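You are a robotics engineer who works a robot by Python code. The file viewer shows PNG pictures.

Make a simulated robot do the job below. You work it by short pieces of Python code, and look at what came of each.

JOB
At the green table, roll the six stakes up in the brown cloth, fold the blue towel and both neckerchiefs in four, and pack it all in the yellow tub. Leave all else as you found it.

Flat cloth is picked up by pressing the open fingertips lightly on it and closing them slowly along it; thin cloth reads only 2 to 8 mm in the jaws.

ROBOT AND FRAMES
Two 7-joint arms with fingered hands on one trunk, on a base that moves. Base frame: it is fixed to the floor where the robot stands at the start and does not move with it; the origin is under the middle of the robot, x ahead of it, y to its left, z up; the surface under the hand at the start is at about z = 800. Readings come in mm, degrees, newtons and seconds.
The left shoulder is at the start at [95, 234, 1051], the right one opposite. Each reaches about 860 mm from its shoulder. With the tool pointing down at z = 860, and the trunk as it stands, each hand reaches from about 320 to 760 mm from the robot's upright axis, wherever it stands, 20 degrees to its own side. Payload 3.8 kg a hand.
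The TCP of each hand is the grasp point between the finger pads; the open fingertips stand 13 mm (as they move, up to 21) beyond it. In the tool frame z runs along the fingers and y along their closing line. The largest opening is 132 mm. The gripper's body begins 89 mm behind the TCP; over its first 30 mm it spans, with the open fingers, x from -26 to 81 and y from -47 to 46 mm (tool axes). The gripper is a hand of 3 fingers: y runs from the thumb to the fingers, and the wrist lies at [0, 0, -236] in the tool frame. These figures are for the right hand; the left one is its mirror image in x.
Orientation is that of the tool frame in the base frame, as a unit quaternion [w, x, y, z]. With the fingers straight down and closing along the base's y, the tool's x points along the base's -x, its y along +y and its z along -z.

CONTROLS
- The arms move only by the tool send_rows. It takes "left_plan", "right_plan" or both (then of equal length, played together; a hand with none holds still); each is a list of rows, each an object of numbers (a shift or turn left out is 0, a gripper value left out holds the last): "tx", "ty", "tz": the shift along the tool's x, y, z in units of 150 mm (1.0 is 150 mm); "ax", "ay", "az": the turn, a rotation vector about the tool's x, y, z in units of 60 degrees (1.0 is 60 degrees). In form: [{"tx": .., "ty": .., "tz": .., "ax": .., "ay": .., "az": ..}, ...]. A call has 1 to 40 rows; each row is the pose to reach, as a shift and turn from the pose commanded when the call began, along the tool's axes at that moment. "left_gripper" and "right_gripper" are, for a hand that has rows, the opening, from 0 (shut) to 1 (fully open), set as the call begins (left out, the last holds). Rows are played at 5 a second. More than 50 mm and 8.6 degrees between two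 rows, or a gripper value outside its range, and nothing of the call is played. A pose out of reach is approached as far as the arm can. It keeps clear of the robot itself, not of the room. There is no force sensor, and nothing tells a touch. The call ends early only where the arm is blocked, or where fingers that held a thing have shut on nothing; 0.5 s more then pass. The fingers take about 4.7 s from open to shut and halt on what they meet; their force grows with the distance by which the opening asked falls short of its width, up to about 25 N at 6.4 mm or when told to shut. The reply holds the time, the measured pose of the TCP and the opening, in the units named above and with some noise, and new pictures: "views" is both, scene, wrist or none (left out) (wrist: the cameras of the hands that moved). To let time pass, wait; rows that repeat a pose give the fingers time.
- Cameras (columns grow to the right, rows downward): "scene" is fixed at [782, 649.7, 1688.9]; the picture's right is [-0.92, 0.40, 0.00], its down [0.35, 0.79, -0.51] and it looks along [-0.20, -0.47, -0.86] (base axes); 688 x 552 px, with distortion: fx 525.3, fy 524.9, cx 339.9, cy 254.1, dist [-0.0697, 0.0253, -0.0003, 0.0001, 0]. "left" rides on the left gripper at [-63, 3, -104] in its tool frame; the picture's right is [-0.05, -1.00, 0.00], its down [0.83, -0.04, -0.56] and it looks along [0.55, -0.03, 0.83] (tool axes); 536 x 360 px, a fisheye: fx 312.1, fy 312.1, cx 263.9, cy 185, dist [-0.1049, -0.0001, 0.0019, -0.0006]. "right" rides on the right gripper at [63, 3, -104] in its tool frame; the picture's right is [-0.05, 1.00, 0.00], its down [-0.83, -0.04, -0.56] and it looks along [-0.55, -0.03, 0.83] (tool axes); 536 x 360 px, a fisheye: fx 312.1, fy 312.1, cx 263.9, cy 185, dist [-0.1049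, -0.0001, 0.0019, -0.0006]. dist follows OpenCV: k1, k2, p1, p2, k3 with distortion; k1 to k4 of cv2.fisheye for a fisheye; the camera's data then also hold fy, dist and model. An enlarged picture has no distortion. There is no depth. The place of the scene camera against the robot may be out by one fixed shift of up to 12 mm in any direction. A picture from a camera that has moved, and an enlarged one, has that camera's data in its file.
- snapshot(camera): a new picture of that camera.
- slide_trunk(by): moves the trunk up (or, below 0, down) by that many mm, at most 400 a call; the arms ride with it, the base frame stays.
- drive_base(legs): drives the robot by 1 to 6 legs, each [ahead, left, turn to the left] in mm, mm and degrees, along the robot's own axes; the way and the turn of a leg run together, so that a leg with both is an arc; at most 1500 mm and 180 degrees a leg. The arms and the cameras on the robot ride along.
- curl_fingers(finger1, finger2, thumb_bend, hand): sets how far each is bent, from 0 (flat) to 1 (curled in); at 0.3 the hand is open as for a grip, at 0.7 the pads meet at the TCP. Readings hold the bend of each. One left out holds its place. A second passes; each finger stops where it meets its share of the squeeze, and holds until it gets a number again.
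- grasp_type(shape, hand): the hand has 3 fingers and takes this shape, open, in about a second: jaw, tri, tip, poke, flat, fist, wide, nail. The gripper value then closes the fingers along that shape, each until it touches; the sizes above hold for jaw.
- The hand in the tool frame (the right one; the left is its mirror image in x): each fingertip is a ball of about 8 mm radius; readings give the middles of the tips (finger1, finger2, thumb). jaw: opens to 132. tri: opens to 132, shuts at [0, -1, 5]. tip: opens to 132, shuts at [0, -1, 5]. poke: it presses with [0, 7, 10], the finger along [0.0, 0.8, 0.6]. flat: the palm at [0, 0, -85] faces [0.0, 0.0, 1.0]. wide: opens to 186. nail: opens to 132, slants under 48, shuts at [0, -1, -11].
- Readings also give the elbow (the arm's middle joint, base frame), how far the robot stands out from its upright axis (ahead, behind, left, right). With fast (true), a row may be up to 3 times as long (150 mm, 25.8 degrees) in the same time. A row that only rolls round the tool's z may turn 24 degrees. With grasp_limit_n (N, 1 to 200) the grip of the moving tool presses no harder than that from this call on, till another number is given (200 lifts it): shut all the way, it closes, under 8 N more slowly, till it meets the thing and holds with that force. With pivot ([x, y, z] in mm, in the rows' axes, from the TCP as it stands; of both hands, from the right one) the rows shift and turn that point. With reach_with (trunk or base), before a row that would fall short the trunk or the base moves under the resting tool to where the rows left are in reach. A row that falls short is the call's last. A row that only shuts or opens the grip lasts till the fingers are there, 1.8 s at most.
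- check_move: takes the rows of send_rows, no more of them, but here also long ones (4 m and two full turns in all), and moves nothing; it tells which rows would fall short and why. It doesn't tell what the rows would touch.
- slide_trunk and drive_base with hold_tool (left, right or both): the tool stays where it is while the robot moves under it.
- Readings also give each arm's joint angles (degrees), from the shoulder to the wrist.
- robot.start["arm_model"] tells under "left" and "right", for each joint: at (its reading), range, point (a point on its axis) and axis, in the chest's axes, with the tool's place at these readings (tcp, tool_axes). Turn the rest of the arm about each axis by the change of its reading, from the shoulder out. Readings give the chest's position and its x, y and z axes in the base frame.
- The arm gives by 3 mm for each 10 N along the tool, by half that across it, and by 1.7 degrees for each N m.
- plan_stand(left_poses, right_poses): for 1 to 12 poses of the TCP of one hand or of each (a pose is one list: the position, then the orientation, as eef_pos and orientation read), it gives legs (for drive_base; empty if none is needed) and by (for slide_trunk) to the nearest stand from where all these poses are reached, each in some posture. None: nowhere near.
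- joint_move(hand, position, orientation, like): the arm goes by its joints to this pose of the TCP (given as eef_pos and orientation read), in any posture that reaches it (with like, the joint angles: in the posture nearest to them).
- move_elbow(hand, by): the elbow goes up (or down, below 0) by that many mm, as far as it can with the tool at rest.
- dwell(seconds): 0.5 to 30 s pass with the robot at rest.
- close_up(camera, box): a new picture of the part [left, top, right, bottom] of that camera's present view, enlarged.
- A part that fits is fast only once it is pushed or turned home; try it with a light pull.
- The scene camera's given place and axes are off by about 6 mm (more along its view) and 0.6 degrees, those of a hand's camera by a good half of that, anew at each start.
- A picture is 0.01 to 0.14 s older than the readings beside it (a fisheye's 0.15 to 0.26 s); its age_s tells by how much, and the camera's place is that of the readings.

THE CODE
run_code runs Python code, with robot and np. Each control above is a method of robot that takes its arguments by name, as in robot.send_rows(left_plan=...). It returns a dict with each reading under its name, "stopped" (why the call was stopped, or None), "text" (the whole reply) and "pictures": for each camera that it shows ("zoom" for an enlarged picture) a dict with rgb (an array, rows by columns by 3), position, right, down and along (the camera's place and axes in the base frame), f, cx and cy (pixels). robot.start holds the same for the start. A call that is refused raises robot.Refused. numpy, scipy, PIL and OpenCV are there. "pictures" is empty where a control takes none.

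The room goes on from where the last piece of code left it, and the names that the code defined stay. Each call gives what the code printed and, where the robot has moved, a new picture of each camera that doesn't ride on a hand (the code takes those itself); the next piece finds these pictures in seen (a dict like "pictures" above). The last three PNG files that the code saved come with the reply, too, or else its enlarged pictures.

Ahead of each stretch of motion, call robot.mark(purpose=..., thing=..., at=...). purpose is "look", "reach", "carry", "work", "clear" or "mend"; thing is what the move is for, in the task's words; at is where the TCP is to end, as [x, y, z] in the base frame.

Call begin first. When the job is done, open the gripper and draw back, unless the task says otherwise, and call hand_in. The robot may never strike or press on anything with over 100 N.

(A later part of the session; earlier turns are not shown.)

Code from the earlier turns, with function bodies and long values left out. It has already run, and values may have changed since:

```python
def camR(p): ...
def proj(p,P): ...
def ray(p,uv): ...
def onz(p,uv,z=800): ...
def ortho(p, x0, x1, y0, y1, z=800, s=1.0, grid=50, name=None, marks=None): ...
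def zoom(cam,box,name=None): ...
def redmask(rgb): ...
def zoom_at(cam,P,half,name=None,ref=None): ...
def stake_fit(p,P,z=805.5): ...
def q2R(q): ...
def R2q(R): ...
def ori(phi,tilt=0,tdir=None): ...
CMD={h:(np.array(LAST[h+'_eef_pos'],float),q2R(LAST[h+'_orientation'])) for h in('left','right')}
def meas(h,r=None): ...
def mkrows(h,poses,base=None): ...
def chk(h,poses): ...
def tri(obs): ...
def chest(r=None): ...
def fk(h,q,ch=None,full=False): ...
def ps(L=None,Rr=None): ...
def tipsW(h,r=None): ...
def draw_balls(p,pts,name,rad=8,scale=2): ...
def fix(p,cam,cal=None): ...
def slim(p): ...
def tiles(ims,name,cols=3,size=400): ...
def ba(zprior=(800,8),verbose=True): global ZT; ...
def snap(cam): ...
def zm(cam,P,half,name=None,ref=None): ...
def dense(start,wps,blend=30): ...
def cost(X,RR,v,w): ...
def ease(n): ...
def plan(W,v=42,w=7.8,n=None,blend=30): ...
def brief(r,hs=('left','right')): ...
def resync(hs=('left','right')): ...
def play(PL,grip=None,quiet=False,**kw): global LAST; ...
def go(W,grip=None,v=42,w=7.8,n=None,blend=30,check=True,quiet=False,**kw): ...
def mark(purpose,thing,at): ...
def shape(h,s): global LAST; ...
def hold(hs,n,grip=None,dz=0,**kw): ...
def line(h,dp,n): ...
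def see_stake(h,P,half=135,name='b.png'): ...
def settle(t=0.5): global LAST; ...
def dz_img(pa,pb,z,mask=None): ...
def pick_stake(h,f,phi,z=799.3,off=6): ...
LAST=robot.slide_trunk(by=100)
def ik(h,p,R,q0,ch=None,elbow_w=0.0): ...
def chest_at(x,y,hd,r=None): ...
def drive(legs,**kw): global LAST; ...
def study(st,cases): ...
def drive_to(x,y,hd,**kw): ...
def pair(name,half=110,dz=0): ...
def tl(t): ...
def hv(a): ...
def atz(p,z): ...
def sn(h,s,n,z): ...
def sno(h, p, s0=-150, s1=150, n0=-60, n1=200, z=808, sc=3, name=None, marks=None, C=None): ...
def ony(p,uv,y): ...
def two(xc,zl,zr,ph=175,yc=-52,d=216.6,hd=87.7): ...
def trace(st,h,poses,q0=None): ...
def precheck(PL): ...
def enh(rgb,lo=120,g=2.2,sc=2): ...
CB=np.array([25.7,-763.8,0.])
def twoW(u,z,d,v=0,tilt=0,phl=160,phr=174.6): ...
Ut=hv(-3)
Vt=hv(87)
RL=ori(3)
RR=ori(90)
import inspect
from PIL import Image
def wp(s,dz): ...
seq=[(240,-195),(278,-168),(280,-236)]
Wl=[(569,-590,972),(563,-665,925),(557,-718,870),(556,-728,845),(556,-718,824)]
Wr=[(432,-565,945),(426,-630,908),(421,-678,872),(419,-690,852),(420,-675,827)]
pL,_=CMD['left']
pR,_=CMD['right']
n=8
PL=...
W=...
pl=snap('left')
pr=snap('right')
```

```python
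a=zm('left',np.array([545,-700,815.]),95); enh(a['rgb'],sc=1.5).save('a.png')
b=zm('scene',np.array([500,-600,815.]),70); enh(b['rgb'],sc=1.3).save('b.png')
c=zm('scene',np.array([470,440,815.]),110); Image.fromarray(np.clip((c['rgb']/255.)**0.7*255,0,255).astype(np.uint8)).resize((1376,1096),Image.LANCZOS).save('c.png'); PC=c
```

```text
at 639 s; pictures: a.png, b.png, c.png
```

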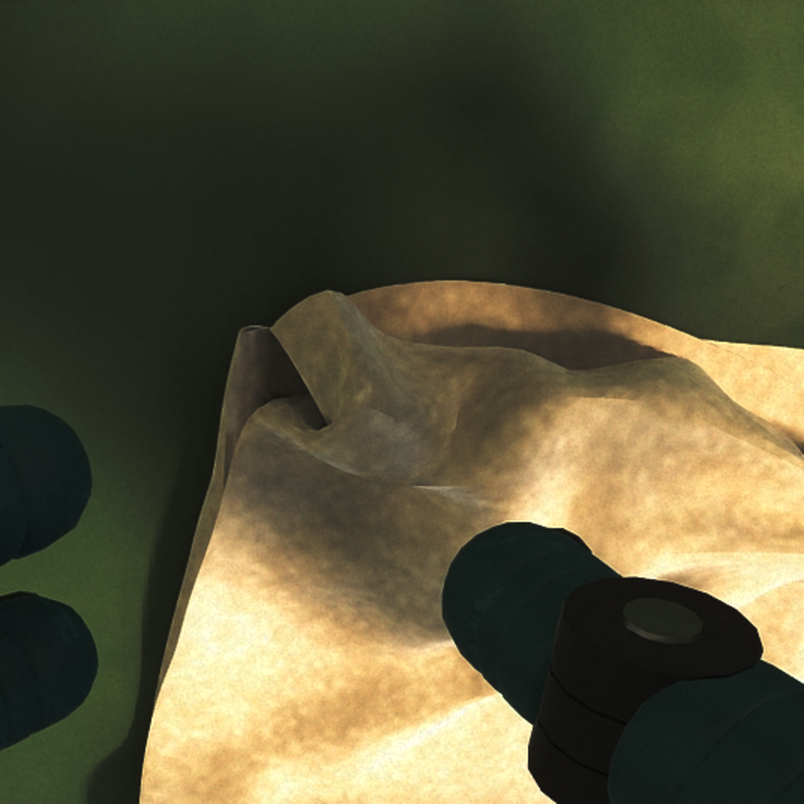

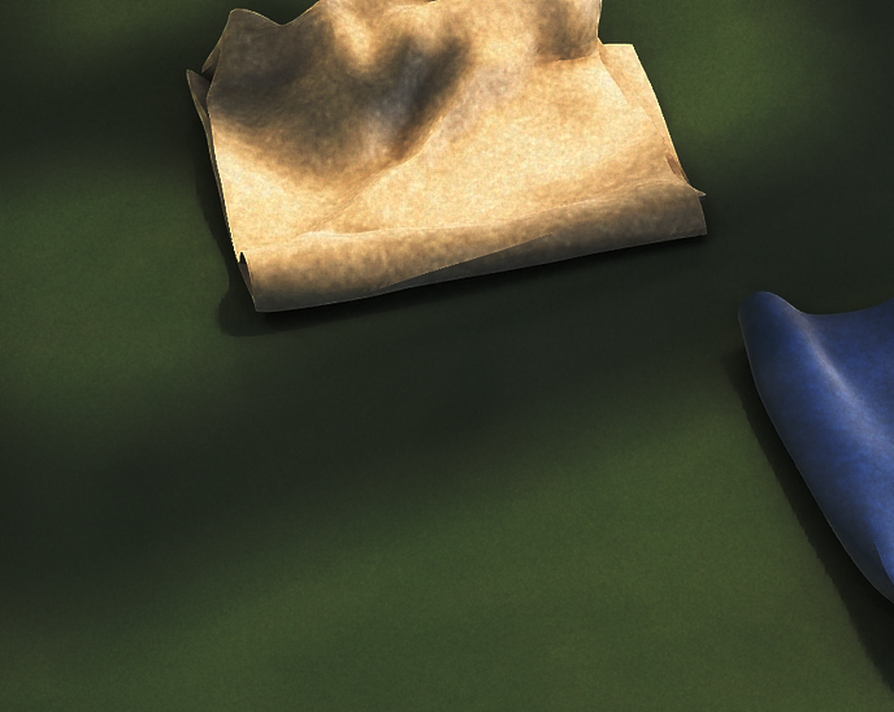

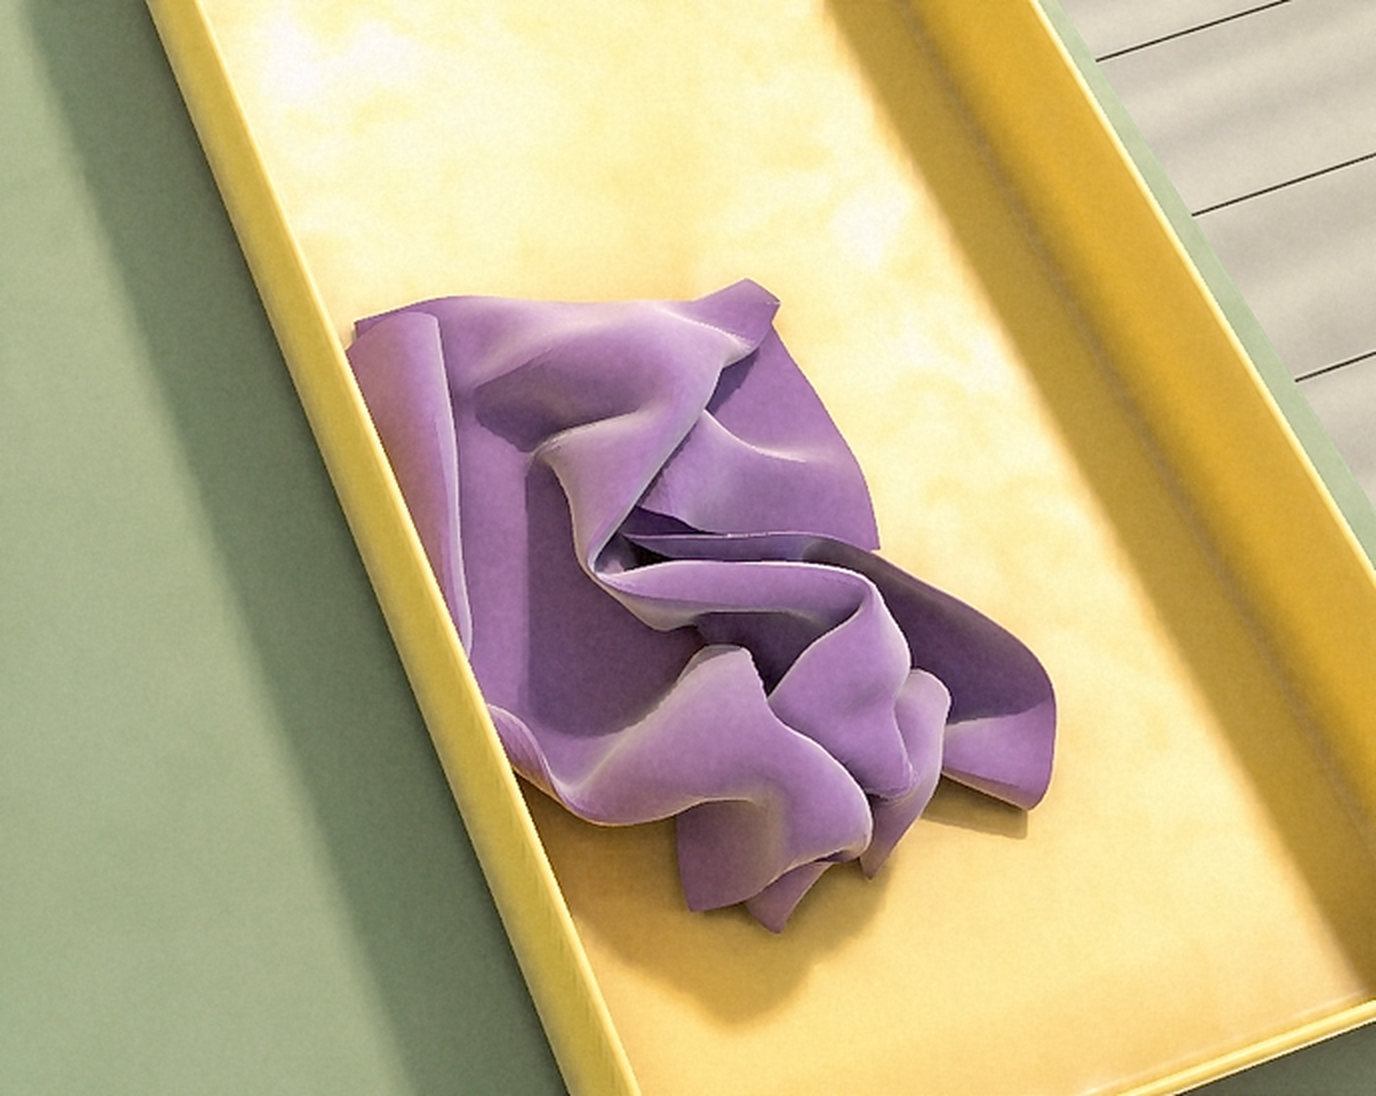

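```python
pts={'A':(355,320),'B':(878,550),'C':(690,910),'D':(780,932),'E':(870,880),'F':(1030,810),'G':(750,280),'G2':(780,300)}
for k,uv in pts.items():
    print(k,[onz(PC,np.array(uv)/2.,z).round(0) for z in (806,830)])
s=snap('scene')
ortho(PC,330,600,270,620,810,3.5,50,'o.png')
c1=zm('scene',onz(PC,np.array((800,760))/2.,830),46); Image.fromarray(np.clip((c1['rgb']/255.)**0.65*255,0,255).astype(np.uint8)).resize((1238,986),Image.LANCZOS).save('c1.png')
c2=zm('scene',onz(PC,np.array((640,440))/2.,830),50); Image.fromarray(np.clip((c2['rgb']/255.)**0.65*255,0,255).astype(np.uint8)).resize((1238,986),Image.LANCZOS).save('c2.png')
```

```text
A [array([[536., 313., 806.]]), array([[542., 322., 830.]])]
B [array([[404., 470., 806.]]), array([[415., 475., 830.]])]
C [array([[530., 552., 806.]]), array([[537., 554., 830.]])]
D [array([[506., 570., 806.]]), array([[514., 572., 830.]])]
E [array([[470., 568., 806.]]), array([[478., 570., 830.]])]
F [array([[407., 570., 806.]]), array([[417., 572., 830.]])]
G [array([[390., 359., 806.]]), array([[401., 367., 830.]])]
G2 [array([[384., 371., 806.]]), array([[395., 378., 830.]])]
Traceback (most recent call last):
  File "code173", line 6, in <module>
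    c1=zm('scene',onz(PC,np.array((800,760))/2.,830),46); Image.fromarray(np.clip((c1['rgb']/255.)**0.65*255,0,255).astype(np.uint8)).resize((1238,986),Image.LANCZOS).save('c1.png')
  File "code11", line 28, in zm
    ref=ref or snap(cam); return fix(zoom_at(cam,P,half,name,ref),cam)
                                     ~~~~~~~^^^^^^^^^^^^^^^^^^^^^
  File "code4", line 10, in zoom_at
    l=int(max(0,uv[0]-half));t=int(max(0,uv[1]-half));r=int(min(W,uv[0]+half));b=int(min(H,uv[1]+half))
          ~~~^^^^^^^^^^^^^^
ValueError: The truth value of an array with more than one element is ambiguous. Use a.any() or a.all()
at 639 s; pictures: o.png
```

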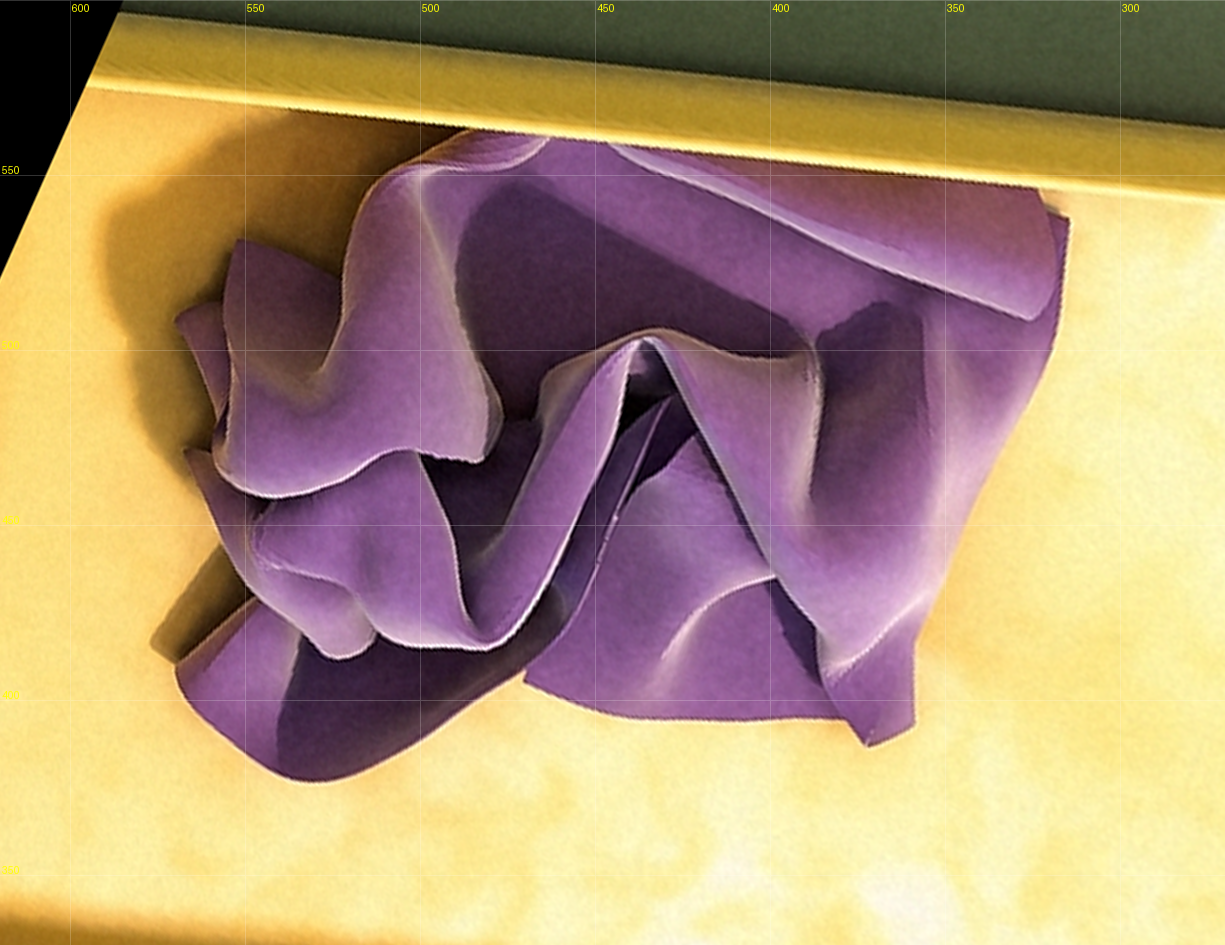

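```python
def stand():
    global CB,Ut,Vt,HD
    x,y,h=LAST['robot x, y, heading']; CB=np.array([x,y,0.]); HD=h; Ut=hv(h); Vt=hv(h+90)
def uvz(u,v,z): return atz(CB+Ut*u+Vt*v,z)
stand()
W={'left':[(uvz(500,150,1000),ori(70)),(uvz(370,185,1020),ori(144))],'right':[(uvz(380,10,1000),ori(80)),(uvz(365,-95,1020),ori(69))]}
mark('reach','purple neckerchief',[410,660,1020])
go(W,grip={'left':44,'right':40},v=45)
drive_to(48,470,-4.4)
stand(); print(CB,HD)
settle()
pl=snap('left');pr=snap('right')
def gam(rgb,g=0.7,sc=2): return Image.fromarray(np.clip((rgb/255.)**g*255,0,255).astype(np.uint8)).resize((int(rgb.shape[1]*sc),int(rgb.shape[0]*sc)),Image.LANCZOS)
gam(pl['rgb']).save('l.png');gam(pr['rgb']).save('r.png')
print(CMD['left'][0],CMD['right'][0])
```

```text
left: pos [ 411.7 -615.5 1020.3] err [ 0.1 -0.8  0.3] rot_err 0.1 w 42.3 bend [0.57, 0.57, 0.57] tips [[-12.4, 30.3, 4.4], [11.7, 30.3, 5.1], [0.2, -31.0, 4.4]] q [127.4, 77.4, -94.7, 126.9, -68.0, 79.0, 40.7]
right: pos [ 379.5 -893.6 1020.1] err [-0.7 -0.6  0.1] rot_err 0.2 w 41.0 bend [0.58, 0.58, 0.57] tips [[11.7, 27.3, 4.7], [-12.3, 27.9, 5.6], [-0.4, -28.6, 3.9]] q [120.4, 61.5, -81.7, 122.7, 110.5, -83.1, 11.3]
base [32.1, 340.8, -3.6] stopped in leg 1: the robot was blocked (the scanner: something stands in an arm's way); the commanded pose is now the measured one 657.6
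left: pos [ 415.9  500.6 1020.1] err [0. 0. 0.] rot_err 0.0 w 42.3 bend [0.57, 0.57, 0.57] tips [[-12.4, 30.3, 4.4], [11.7, 30.3, 5.1], [0.2, -31.0, 4.4]] q [127.4, 77.4, -94.7, 126.8, -67.9, 79.1, 40.5]
right: pos [ 391.1  221.8 1019.6] err [0. 0. 0.] rot_err 0.0 w 41.0 bend [0.58, 0.58, 0.57] tips [[11.7, 27.3, 4.7], [-12.3, 27.9, 5.6], [-0.4, -28.6, 3.9]] q [120.4, 61.5, -81.7, 122.7, 110.4, -83.1, 11.4]
STOPPED: stopped in leg 1: the robot was blocked (the scanner: something stands in an arm's way); the commanded pose is now the measured one
[ 32.1 340.8   0. ] -3.6
[ 415.9  500.6 1020.1] [ 391.1  221.8 1019.6]
at 658 s; pictures: scene, l.png, r.png
```

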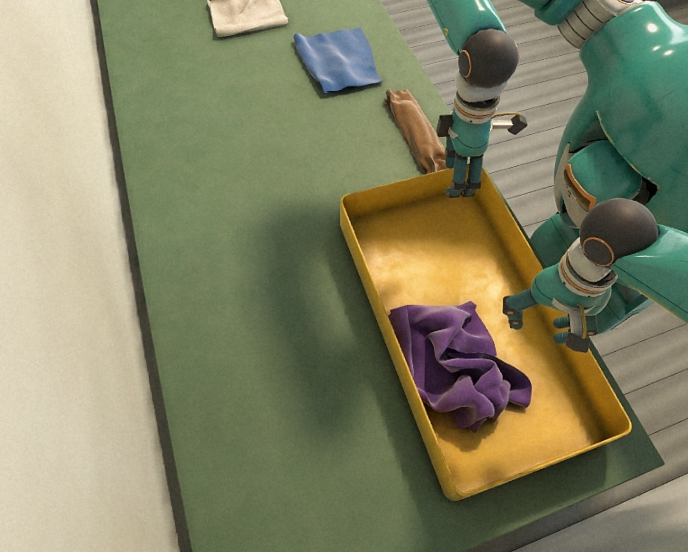

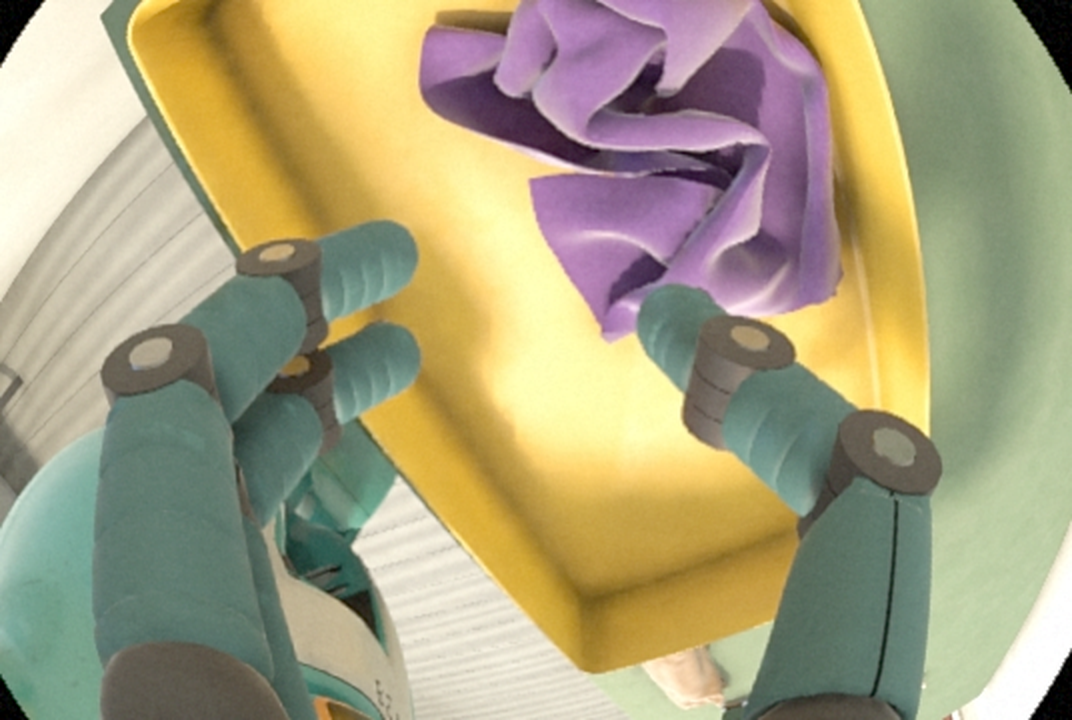

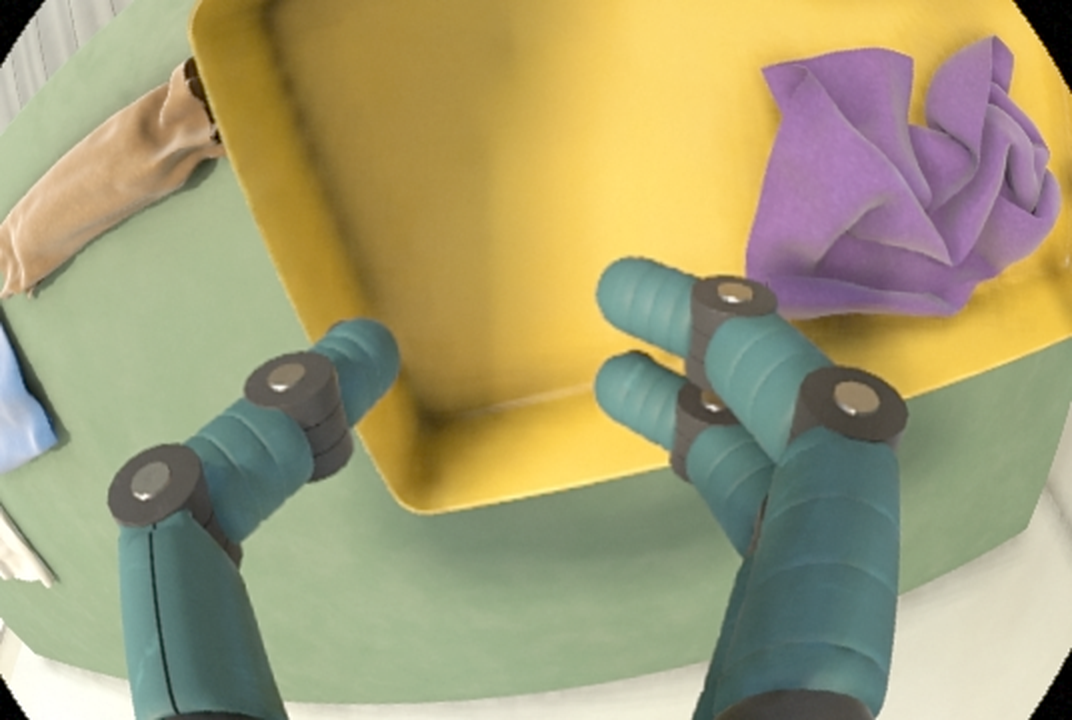

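```python
print(LAST['text'][:1400])
s=snap('scene')
# wall foot in the scene picture (floor z=0)
for uv in [(688,463),(640,484),(560,519),(500,546),(660,475)]:
    print(uv,onz(s,np.array(uv,float),0).round(0))
for uv in [(663,464),(600,489),(440,551)]:
    print('table end',onz(s,np.array(uv,float),803).round(0))
c=zm('scene',onz(s,np.array((600,500.)),400)[0],90); gam(c['rgb'],0.8,1.5).save('c.png')
```

```text
clock: 658.1
left_eef_pos: [415.9, 500.6, 1020.2]
left_orientation: [0.0, -0.465, 0.885, -0.001]
left_width: 42.3
left_shape: jaw
left_bend: [0.57, 0.57, 0.57]
left_fingertips: [[-12.4, 30.3, 4.4], [11.7, 30.3, 5.1], [0.2, -31.0, 4.4]]
left_joint angles: [127.4, 77.4, -94.7, 126.8, -67.9, 79.1, 40.5]
left_elbow: [312.9, 778.0, 1302.0]
right_eef_pos: [391.1, 221.8, 1019.6]
right_orientation: [-0.002, 0.168, 0.986, 0.0]
right_width: 41.0
right_shape: jaw
right_bend: [0.58, 0.58, 0.57]
right_fingertips: [[11.7, 27.3, 4.7], [-12.3, 27.9, 5.6], [-0.4, -28.6, 3.9]]
right_joint angles: [120.4, 61.5, -81.7, 122.7, 110.4, -83.1, 11.4]
right_elbow: [323.0, -67.9, 1282.0]
trunk travel left (down, up): [-443.0, 38.0]
robot x, y, heading: [32.1, 340.8, -3.6]
stands out: [440.0, 280.0, 530.0, 450.0]
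chest position: [45.6, 340.4, 1148.0]
chest axes: [[0.9565, -0.061, -0.2854], [0.0637, 0.998, 0.0], [0.2848, -0.0182, 0.9584]]
(688, 463) [[-305.  862.    0.]]
(640, 484) [[-126.  845.    0.]]
(560, 519) [[154. 821.   0.]]
(500, 546) [[354. 807.   0.]]
(660, 475) [[-200.  851.    0.]]
table end [[252. 742. 803.]]
table end [[370. 728. 803.]]
table end [[644. 698. 803.]]
at 658 s; pictures: c.png
```

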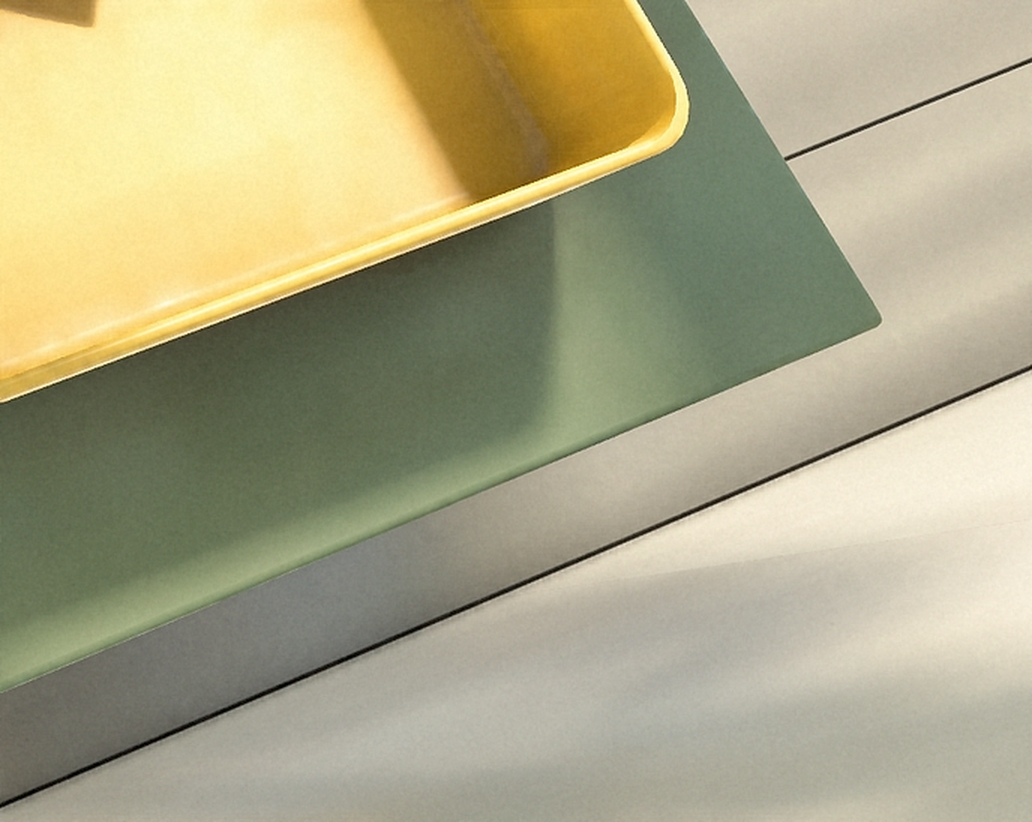

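```python
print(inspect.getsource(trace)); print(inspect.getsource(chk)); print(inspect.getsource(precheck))
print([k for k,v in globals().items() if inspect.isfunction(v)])
pF=(np.array([405,550,815.]),ori(150))
r=robot.check_move(left_plan=mkrows('left',[pF])); print(r['text'][:800])
a=zm('left',np.array([410,530,825.]),80); gam(a['rgb'],0.7,1.8).save('a.png'); PLa=a
b=zm('right',np.array([430,490,825.]),80); gam(b['rgb'],0.7,1.8).save('b.png'); PRb=b
```

```text
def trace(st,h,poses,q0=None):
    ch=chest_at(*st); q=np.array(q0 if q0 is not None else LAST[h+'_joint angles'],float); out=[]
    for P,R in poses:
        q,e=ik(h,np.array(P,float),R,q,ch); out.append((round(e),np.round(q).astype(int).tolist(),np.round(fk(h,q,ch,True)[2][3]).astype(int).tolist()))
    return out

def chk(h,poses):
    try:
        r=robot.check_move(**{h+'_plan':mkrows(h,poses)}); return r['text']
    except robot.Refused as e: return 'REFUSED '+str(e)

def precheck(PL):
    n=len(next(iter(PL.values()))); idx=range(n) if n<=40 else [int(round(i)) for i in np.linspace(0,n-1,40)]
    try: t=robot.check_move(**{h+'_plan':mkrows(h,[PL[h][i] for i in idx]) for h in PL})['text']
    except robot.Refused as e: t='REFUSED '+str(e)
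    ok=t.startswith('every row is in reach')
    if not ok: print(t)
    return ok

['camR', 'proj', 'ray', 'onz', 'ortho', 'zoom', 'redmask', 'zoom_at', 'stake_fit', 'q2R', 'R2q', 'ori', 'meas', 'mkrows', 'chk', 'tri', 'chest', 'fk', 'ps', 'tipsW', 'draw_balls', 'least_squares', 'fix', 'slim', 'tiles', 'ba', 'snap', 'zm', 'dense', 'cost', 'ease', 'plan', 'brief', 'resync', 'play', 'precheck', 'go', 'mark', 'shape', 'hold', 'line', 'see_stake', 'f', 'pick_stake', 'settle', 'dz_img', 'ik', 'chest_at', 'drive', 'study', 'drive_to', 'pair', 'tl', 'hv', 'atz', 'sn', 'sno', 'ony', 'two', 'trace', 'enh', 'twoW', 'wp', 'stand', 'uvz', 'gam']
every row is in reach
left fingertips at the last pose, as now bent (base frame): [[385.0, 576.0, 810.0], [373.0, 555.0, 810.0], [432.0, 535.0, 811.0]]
at 658 s; pictures: scene, a.png, b.png
```

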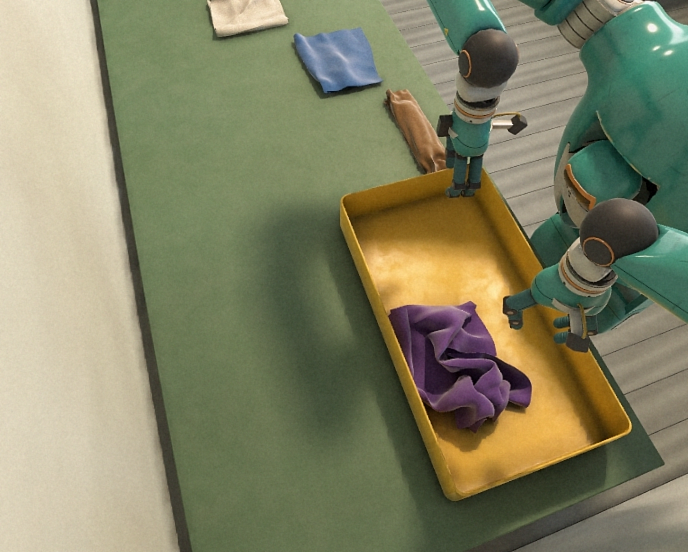

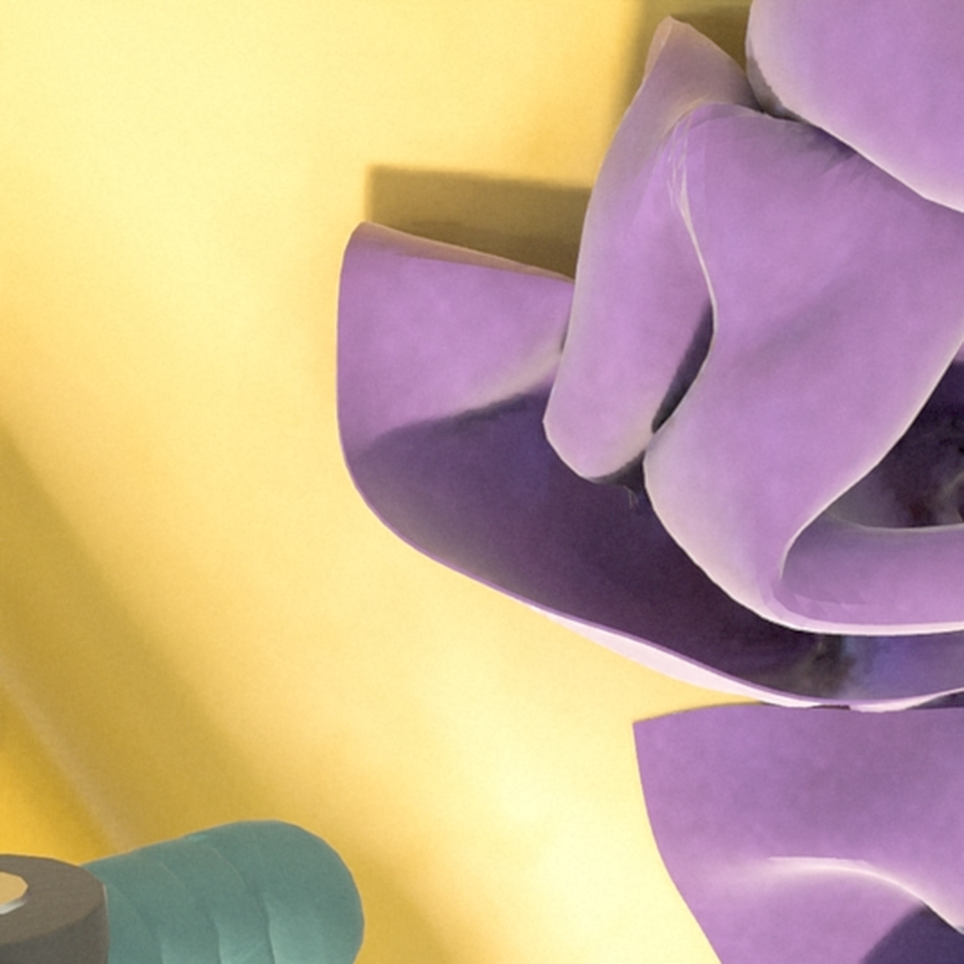

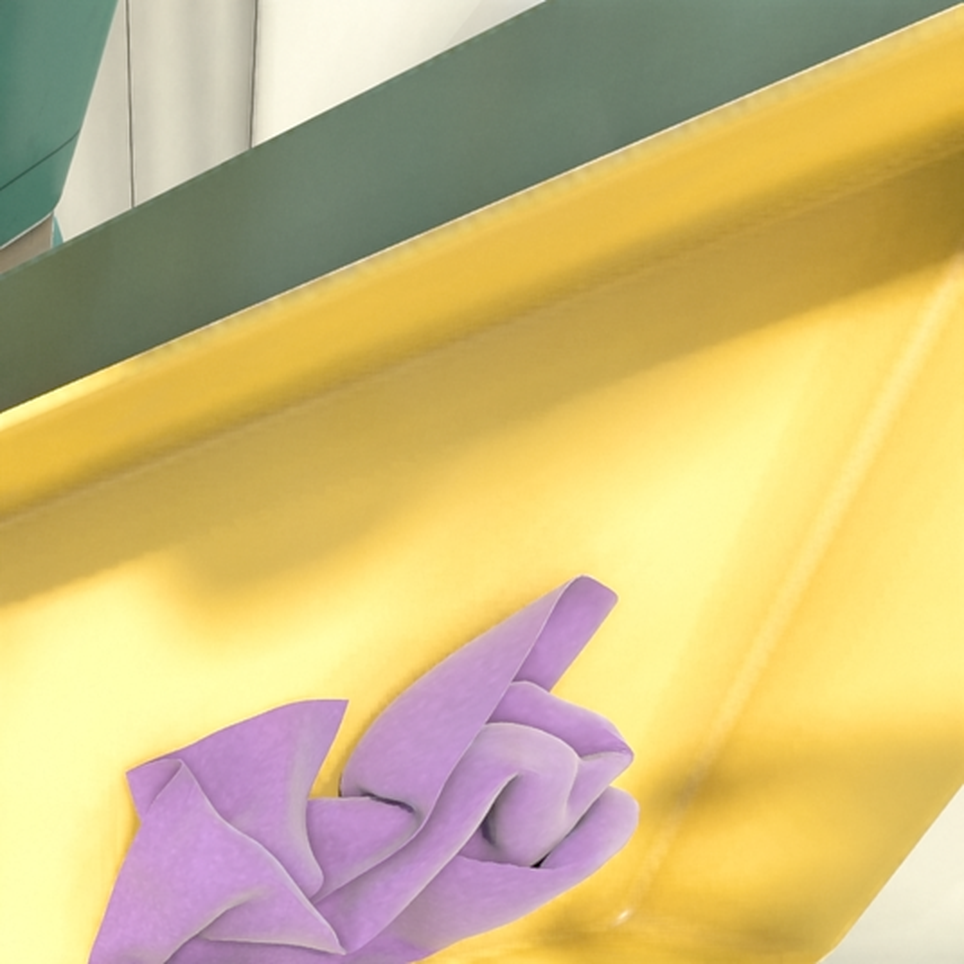

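```python
B=tri([(PLa,np.array([634,722])/1.8),(PRb,np.array([348,699])/1.8)]); print(B)
print(tri([(PLa,np.array([634,722])/1.8),(PC,np.array([878,550])/2.)]))
print(onz(PLa,np.array([634,722])/1.8,806),onz(PLa,np.array([634,722])/1.8,810))
a=zm('left',np.array([440,430,815.]),80); 
ortho(a,370,520,360,510,807,6,10,'o.png')
st=(32.1,340.8,-3.6,100)
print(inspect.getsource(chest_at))
for row in trace(st,'left',[(CMD['left'][0],CMD['left'][1]),((422,460,930),ori(165)),((426,432,850),ori(175)),((426,432,815),ori(175)),((440,430,1000),ori(175)),((480,430,1250),ori(175))]): print(row)
```

```text
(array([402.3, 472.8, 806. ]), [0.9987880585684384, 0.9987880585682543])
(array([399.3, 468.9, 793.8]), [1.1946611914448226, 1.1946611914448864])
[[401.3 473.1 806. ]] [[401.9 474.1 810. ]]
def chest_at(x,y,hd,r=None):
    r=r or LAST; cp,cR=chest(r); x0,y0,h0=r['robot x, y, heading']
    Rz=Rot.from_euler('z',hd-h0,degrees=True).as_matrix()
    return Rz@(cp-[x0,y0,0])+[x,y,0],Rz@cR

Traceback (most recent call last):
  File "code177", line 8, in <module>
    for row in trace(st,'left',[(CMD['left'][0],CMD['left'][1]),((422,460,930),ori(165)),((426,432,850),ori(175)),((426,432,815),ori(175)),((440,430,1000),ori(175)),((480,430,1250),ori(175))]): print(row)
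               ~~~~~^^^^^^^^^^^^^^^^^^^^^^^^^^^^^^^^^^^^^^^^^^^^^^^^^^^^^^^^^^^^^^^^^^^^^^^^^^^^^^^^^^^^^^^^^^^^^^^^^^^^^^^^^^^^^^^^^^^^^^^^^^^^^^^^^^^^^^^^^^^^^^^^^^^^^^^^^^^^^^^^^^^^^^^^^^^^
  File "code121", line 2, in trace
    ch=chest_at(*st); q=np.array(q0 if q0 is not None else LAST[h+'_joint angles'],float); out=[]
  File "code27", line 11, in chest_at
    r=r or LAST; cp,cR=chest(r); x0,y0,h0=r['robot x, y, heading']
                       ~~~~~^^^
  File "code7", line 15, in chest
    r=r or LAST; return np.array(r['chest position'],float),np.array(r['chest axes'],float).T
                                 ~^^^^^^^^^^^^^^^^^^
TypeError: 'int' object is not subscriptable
at 658 s; pictures: o.png
```

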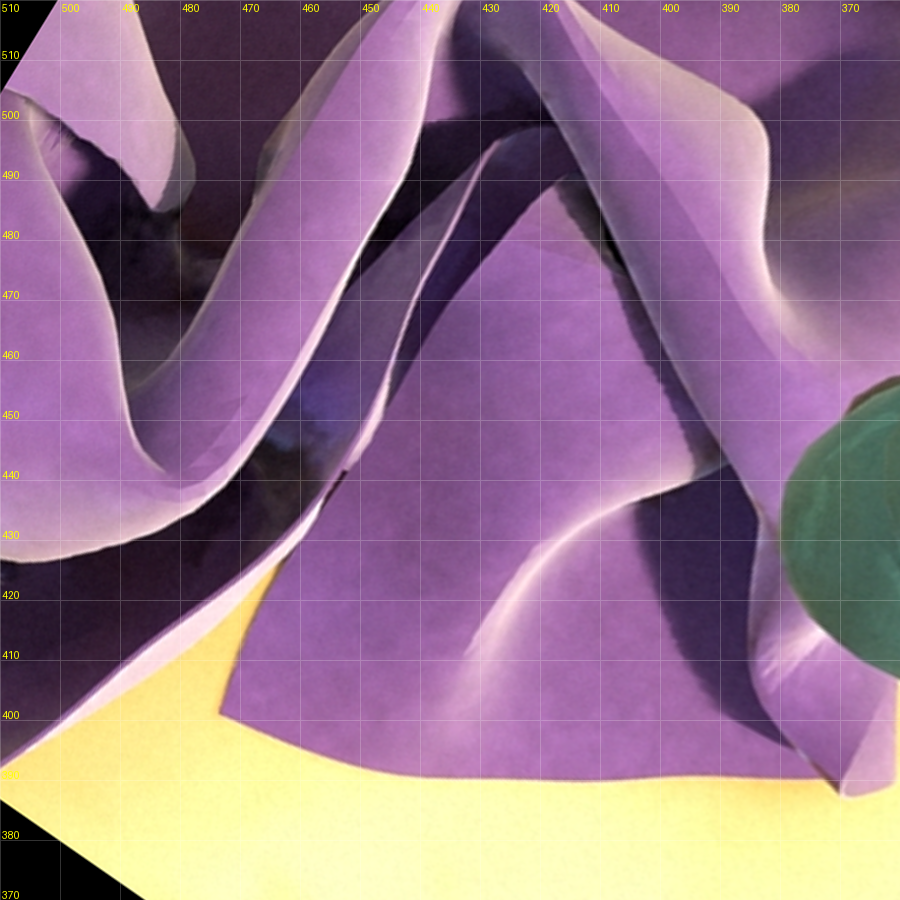

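```python
st=(32.1,340.8,-3.6)
for row in trace(st,'left',[(CMD['left'][0],CMD['left'][1]),((422,460,930),ori(160)),((425,437,850),ori(165)),((425,437,815),ori(165)),((440,420,1000),ori(165)),((480,400,1200),ori(165)),((490,400,1280),ori(165,20,0))]): print(row)
```

```text
(0, [127, 77, -95, 127, -68, 79, 40], [313, 778, 1302])
(0, [119, 66, -100, 126, -80, 69, 64], [364, 735, 1269])
(0, [111, 57, -104, 122, -91, 63, 75], [396, 701, 1223])
(0, [107, 54, -105, 120, -96, 60, 77], [402, 695, 1202])
(0, [124, 61, -92, 117, -70, 77, 67], [371, 706, 1292])
(0, [138, 55, -83, 87, -55, 102, 53], [351, 658, 1359])
(0, [148, 57, -82, 90, -66, 101, 55], [316, 664, 1396])
at 658 s; pictures: none, as the robot has not moved
```

```python
RB=ori(165)
mark('reach','purple neckerchief',[425,437,814])
go({'left':[(np.array([423,450,930.]),ori(160)),(np.array([425,437,865.]),RB),(np.array([425,437,836.]),RB)]},grip={'left':30},v=36,blend=20)
print(LAST['left_elbow'])
settle()
a=zm('left',np.array([425,437,812.]),120)
T=tipsW('left'); T2=T.copy(); T2[:,2]=807
print(T.round(0))
ortho(a,370,490,380,500,807,7,10,'o.png',marks=T2)
gam(a['rgb'],0.7,1.6).save('a.png')
```

```text
left: pos [424.7 437.1 835.4] err [-0.3  0.1 -0.6] rot_err 0.3 w 30.8 bend [0.61, 0.61, 0.61] tips [[-12.4, 22.8, 5.3], [12.0, 22.5, 4.6], [-0.5, -24.2, 4.3]] q [110.9, 55.1, -106.1, 120.9, -92.7, 60.5, 76.0]
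[400.1, 695.0, 1220.0]
[[406. 455. 830.]
 [400. 432. 831.]
 [448. 431. 832.]]
at 661 s; pictures: scene, o.png, a.png
```

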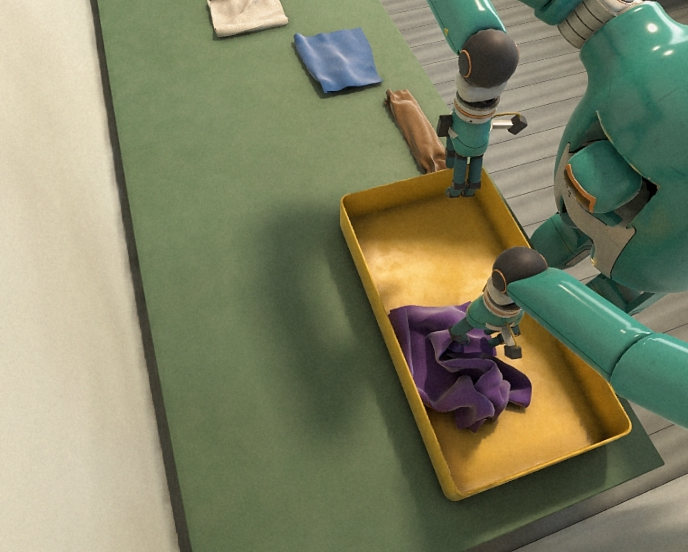

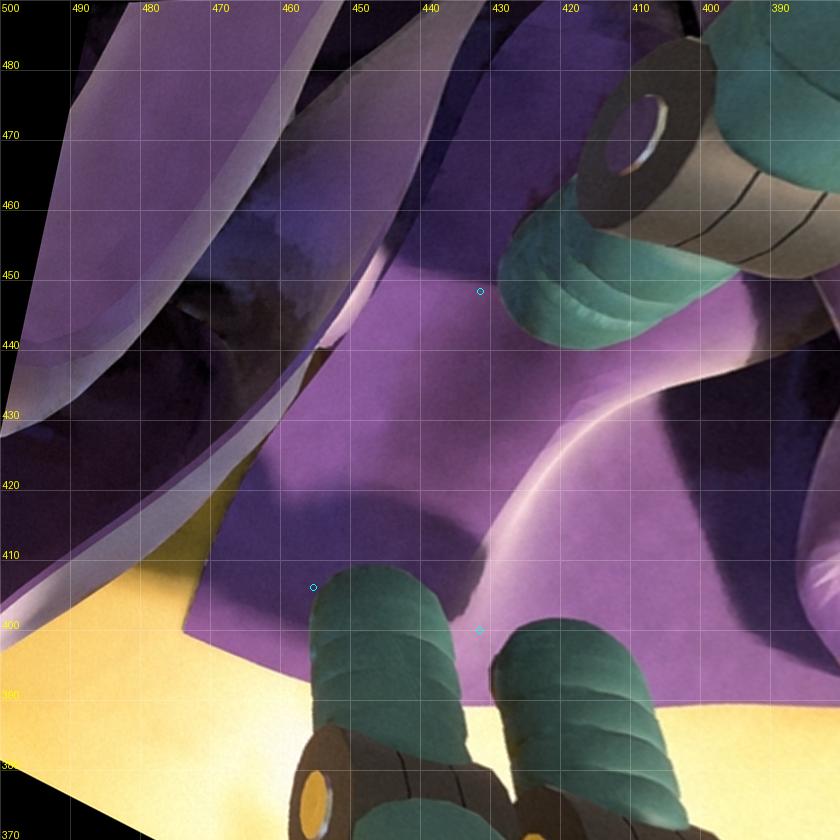

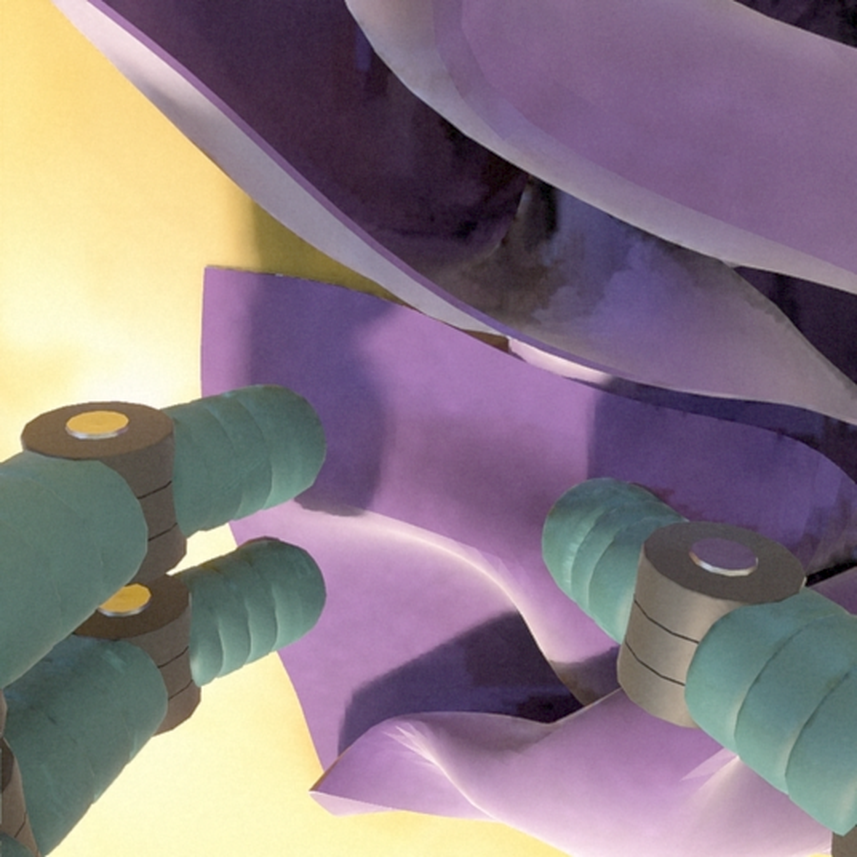

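```python
p0=CMD['left'][0].copy()
play({'left':[(atz(p0,z),RB) for z in (827,820,816,814,814)]})
e=LAST['left_eef_pos'][2]-814; print('err',e)
if e<1.2:
    play({'left':[(atz(p0,812),RB)]*2})
hold(['left'],8,{'left':0})
settle()
a=zm('left',np.array([425,437,812.]),120)
gam(a['rgb'],0.7,1.6).save('a.png')
```

```text
left: pos [425.8 436.6 817.4] err [ 0.8 -0.4  3.4] rot_err 0.3 w 30.4 bend [0.61, 0.61, 0.61] tips [[-12.4, 22.8, 5.3], [12.0, 22.5, 4.6], [0.1, -23.3, 3.6]] q [108.7, 53.9, -106.8, 119.7, -95.4, 59.3, 76.7]
err 3.3999999999999773
left: pos [426.2 436.2 817.9] err [ 1.2 -0.8  3.9] rot_err 0.6 w 0.0 bend [0.7, 0.71, 0.7] tips [[-12.1, 6.5, 5.4], [11.7, 5.2, 5.4], [0.2, -9.7, 3.8]] q [108.8, 53.8, -106.7, 119.8, -95.6, 59.4, 76.9]
at 666 s; pictures: scene, a.png
```

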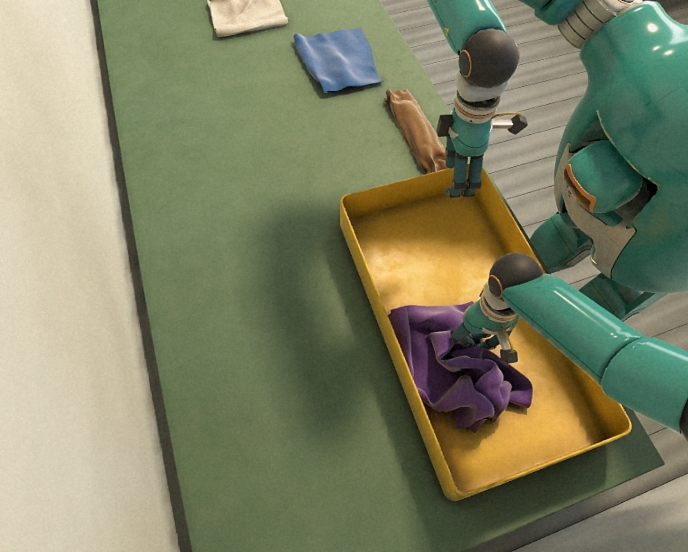

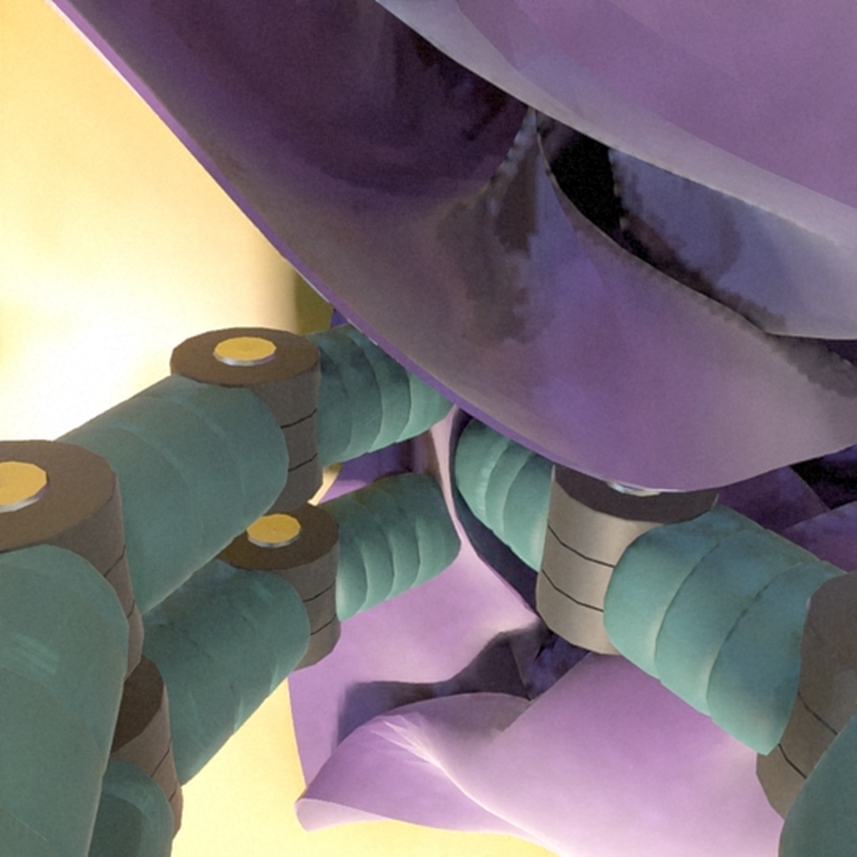

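```python
W={'left':[(np.array([420,434,850.]),RB),(np.array([410,420,960.]),RB),(np.array([440,410,1130.]),RB),(np.array([470,400,1260.]),ori(165,15,-4))],
   'right':[(np.array([391,215,1022.]),ori(80)),(np.array([395,170,1030.]),ori(110)),(np.array([400,110,1040.]),ori(145)),(np.array([400,70,1050.]),ori(172))]}
mark('carry','purple neckerchief',[470,400,1260])
go(W,v=34,blend=25)
print(LAST['left_elbow'])
settle()
s=zm('scene',np.array([450,420,1020.]),170); gam(s['rgb'],0.7,1.6).save('s.png')
pr=snap('right');pl=snap('left');gam(pr['rgb']).save('r.png');gam(pl['rgb']).save('l.png')
```

```text
left: pos [ 470.3  399.9 1260.2] err [ 0.3 -0.1  0.2] rot_err 0.2 w 0.0 bend [0.7, 0.71, 0.7] tips [[-11.9, 6.2, 6.3], [11.7, 5.2, 5.4], [0.2, -9.7, 3.8]] q [149.0, 58.5, -84.7, 92.6, -59.8, 98.7, 56.3]
right: pos [ 399.8   70.1 1050.2] err [-0.2  0.1  0.2] rot_err 0.3 w 41.0 bend [0.58, 0.58, 0.57] tips [[11.7, 27.3, 4.7], [-12.3, 27.9, 5.6], [-0.4, -28.6, 3.9]] q [107.2, 86.4, -68.2, 123.0, 111.3, -94.1, -112.9]
[312.0, 671.0, 1396.1]
at 671 s; pictures: scene, s.png, r.png, l.png
```

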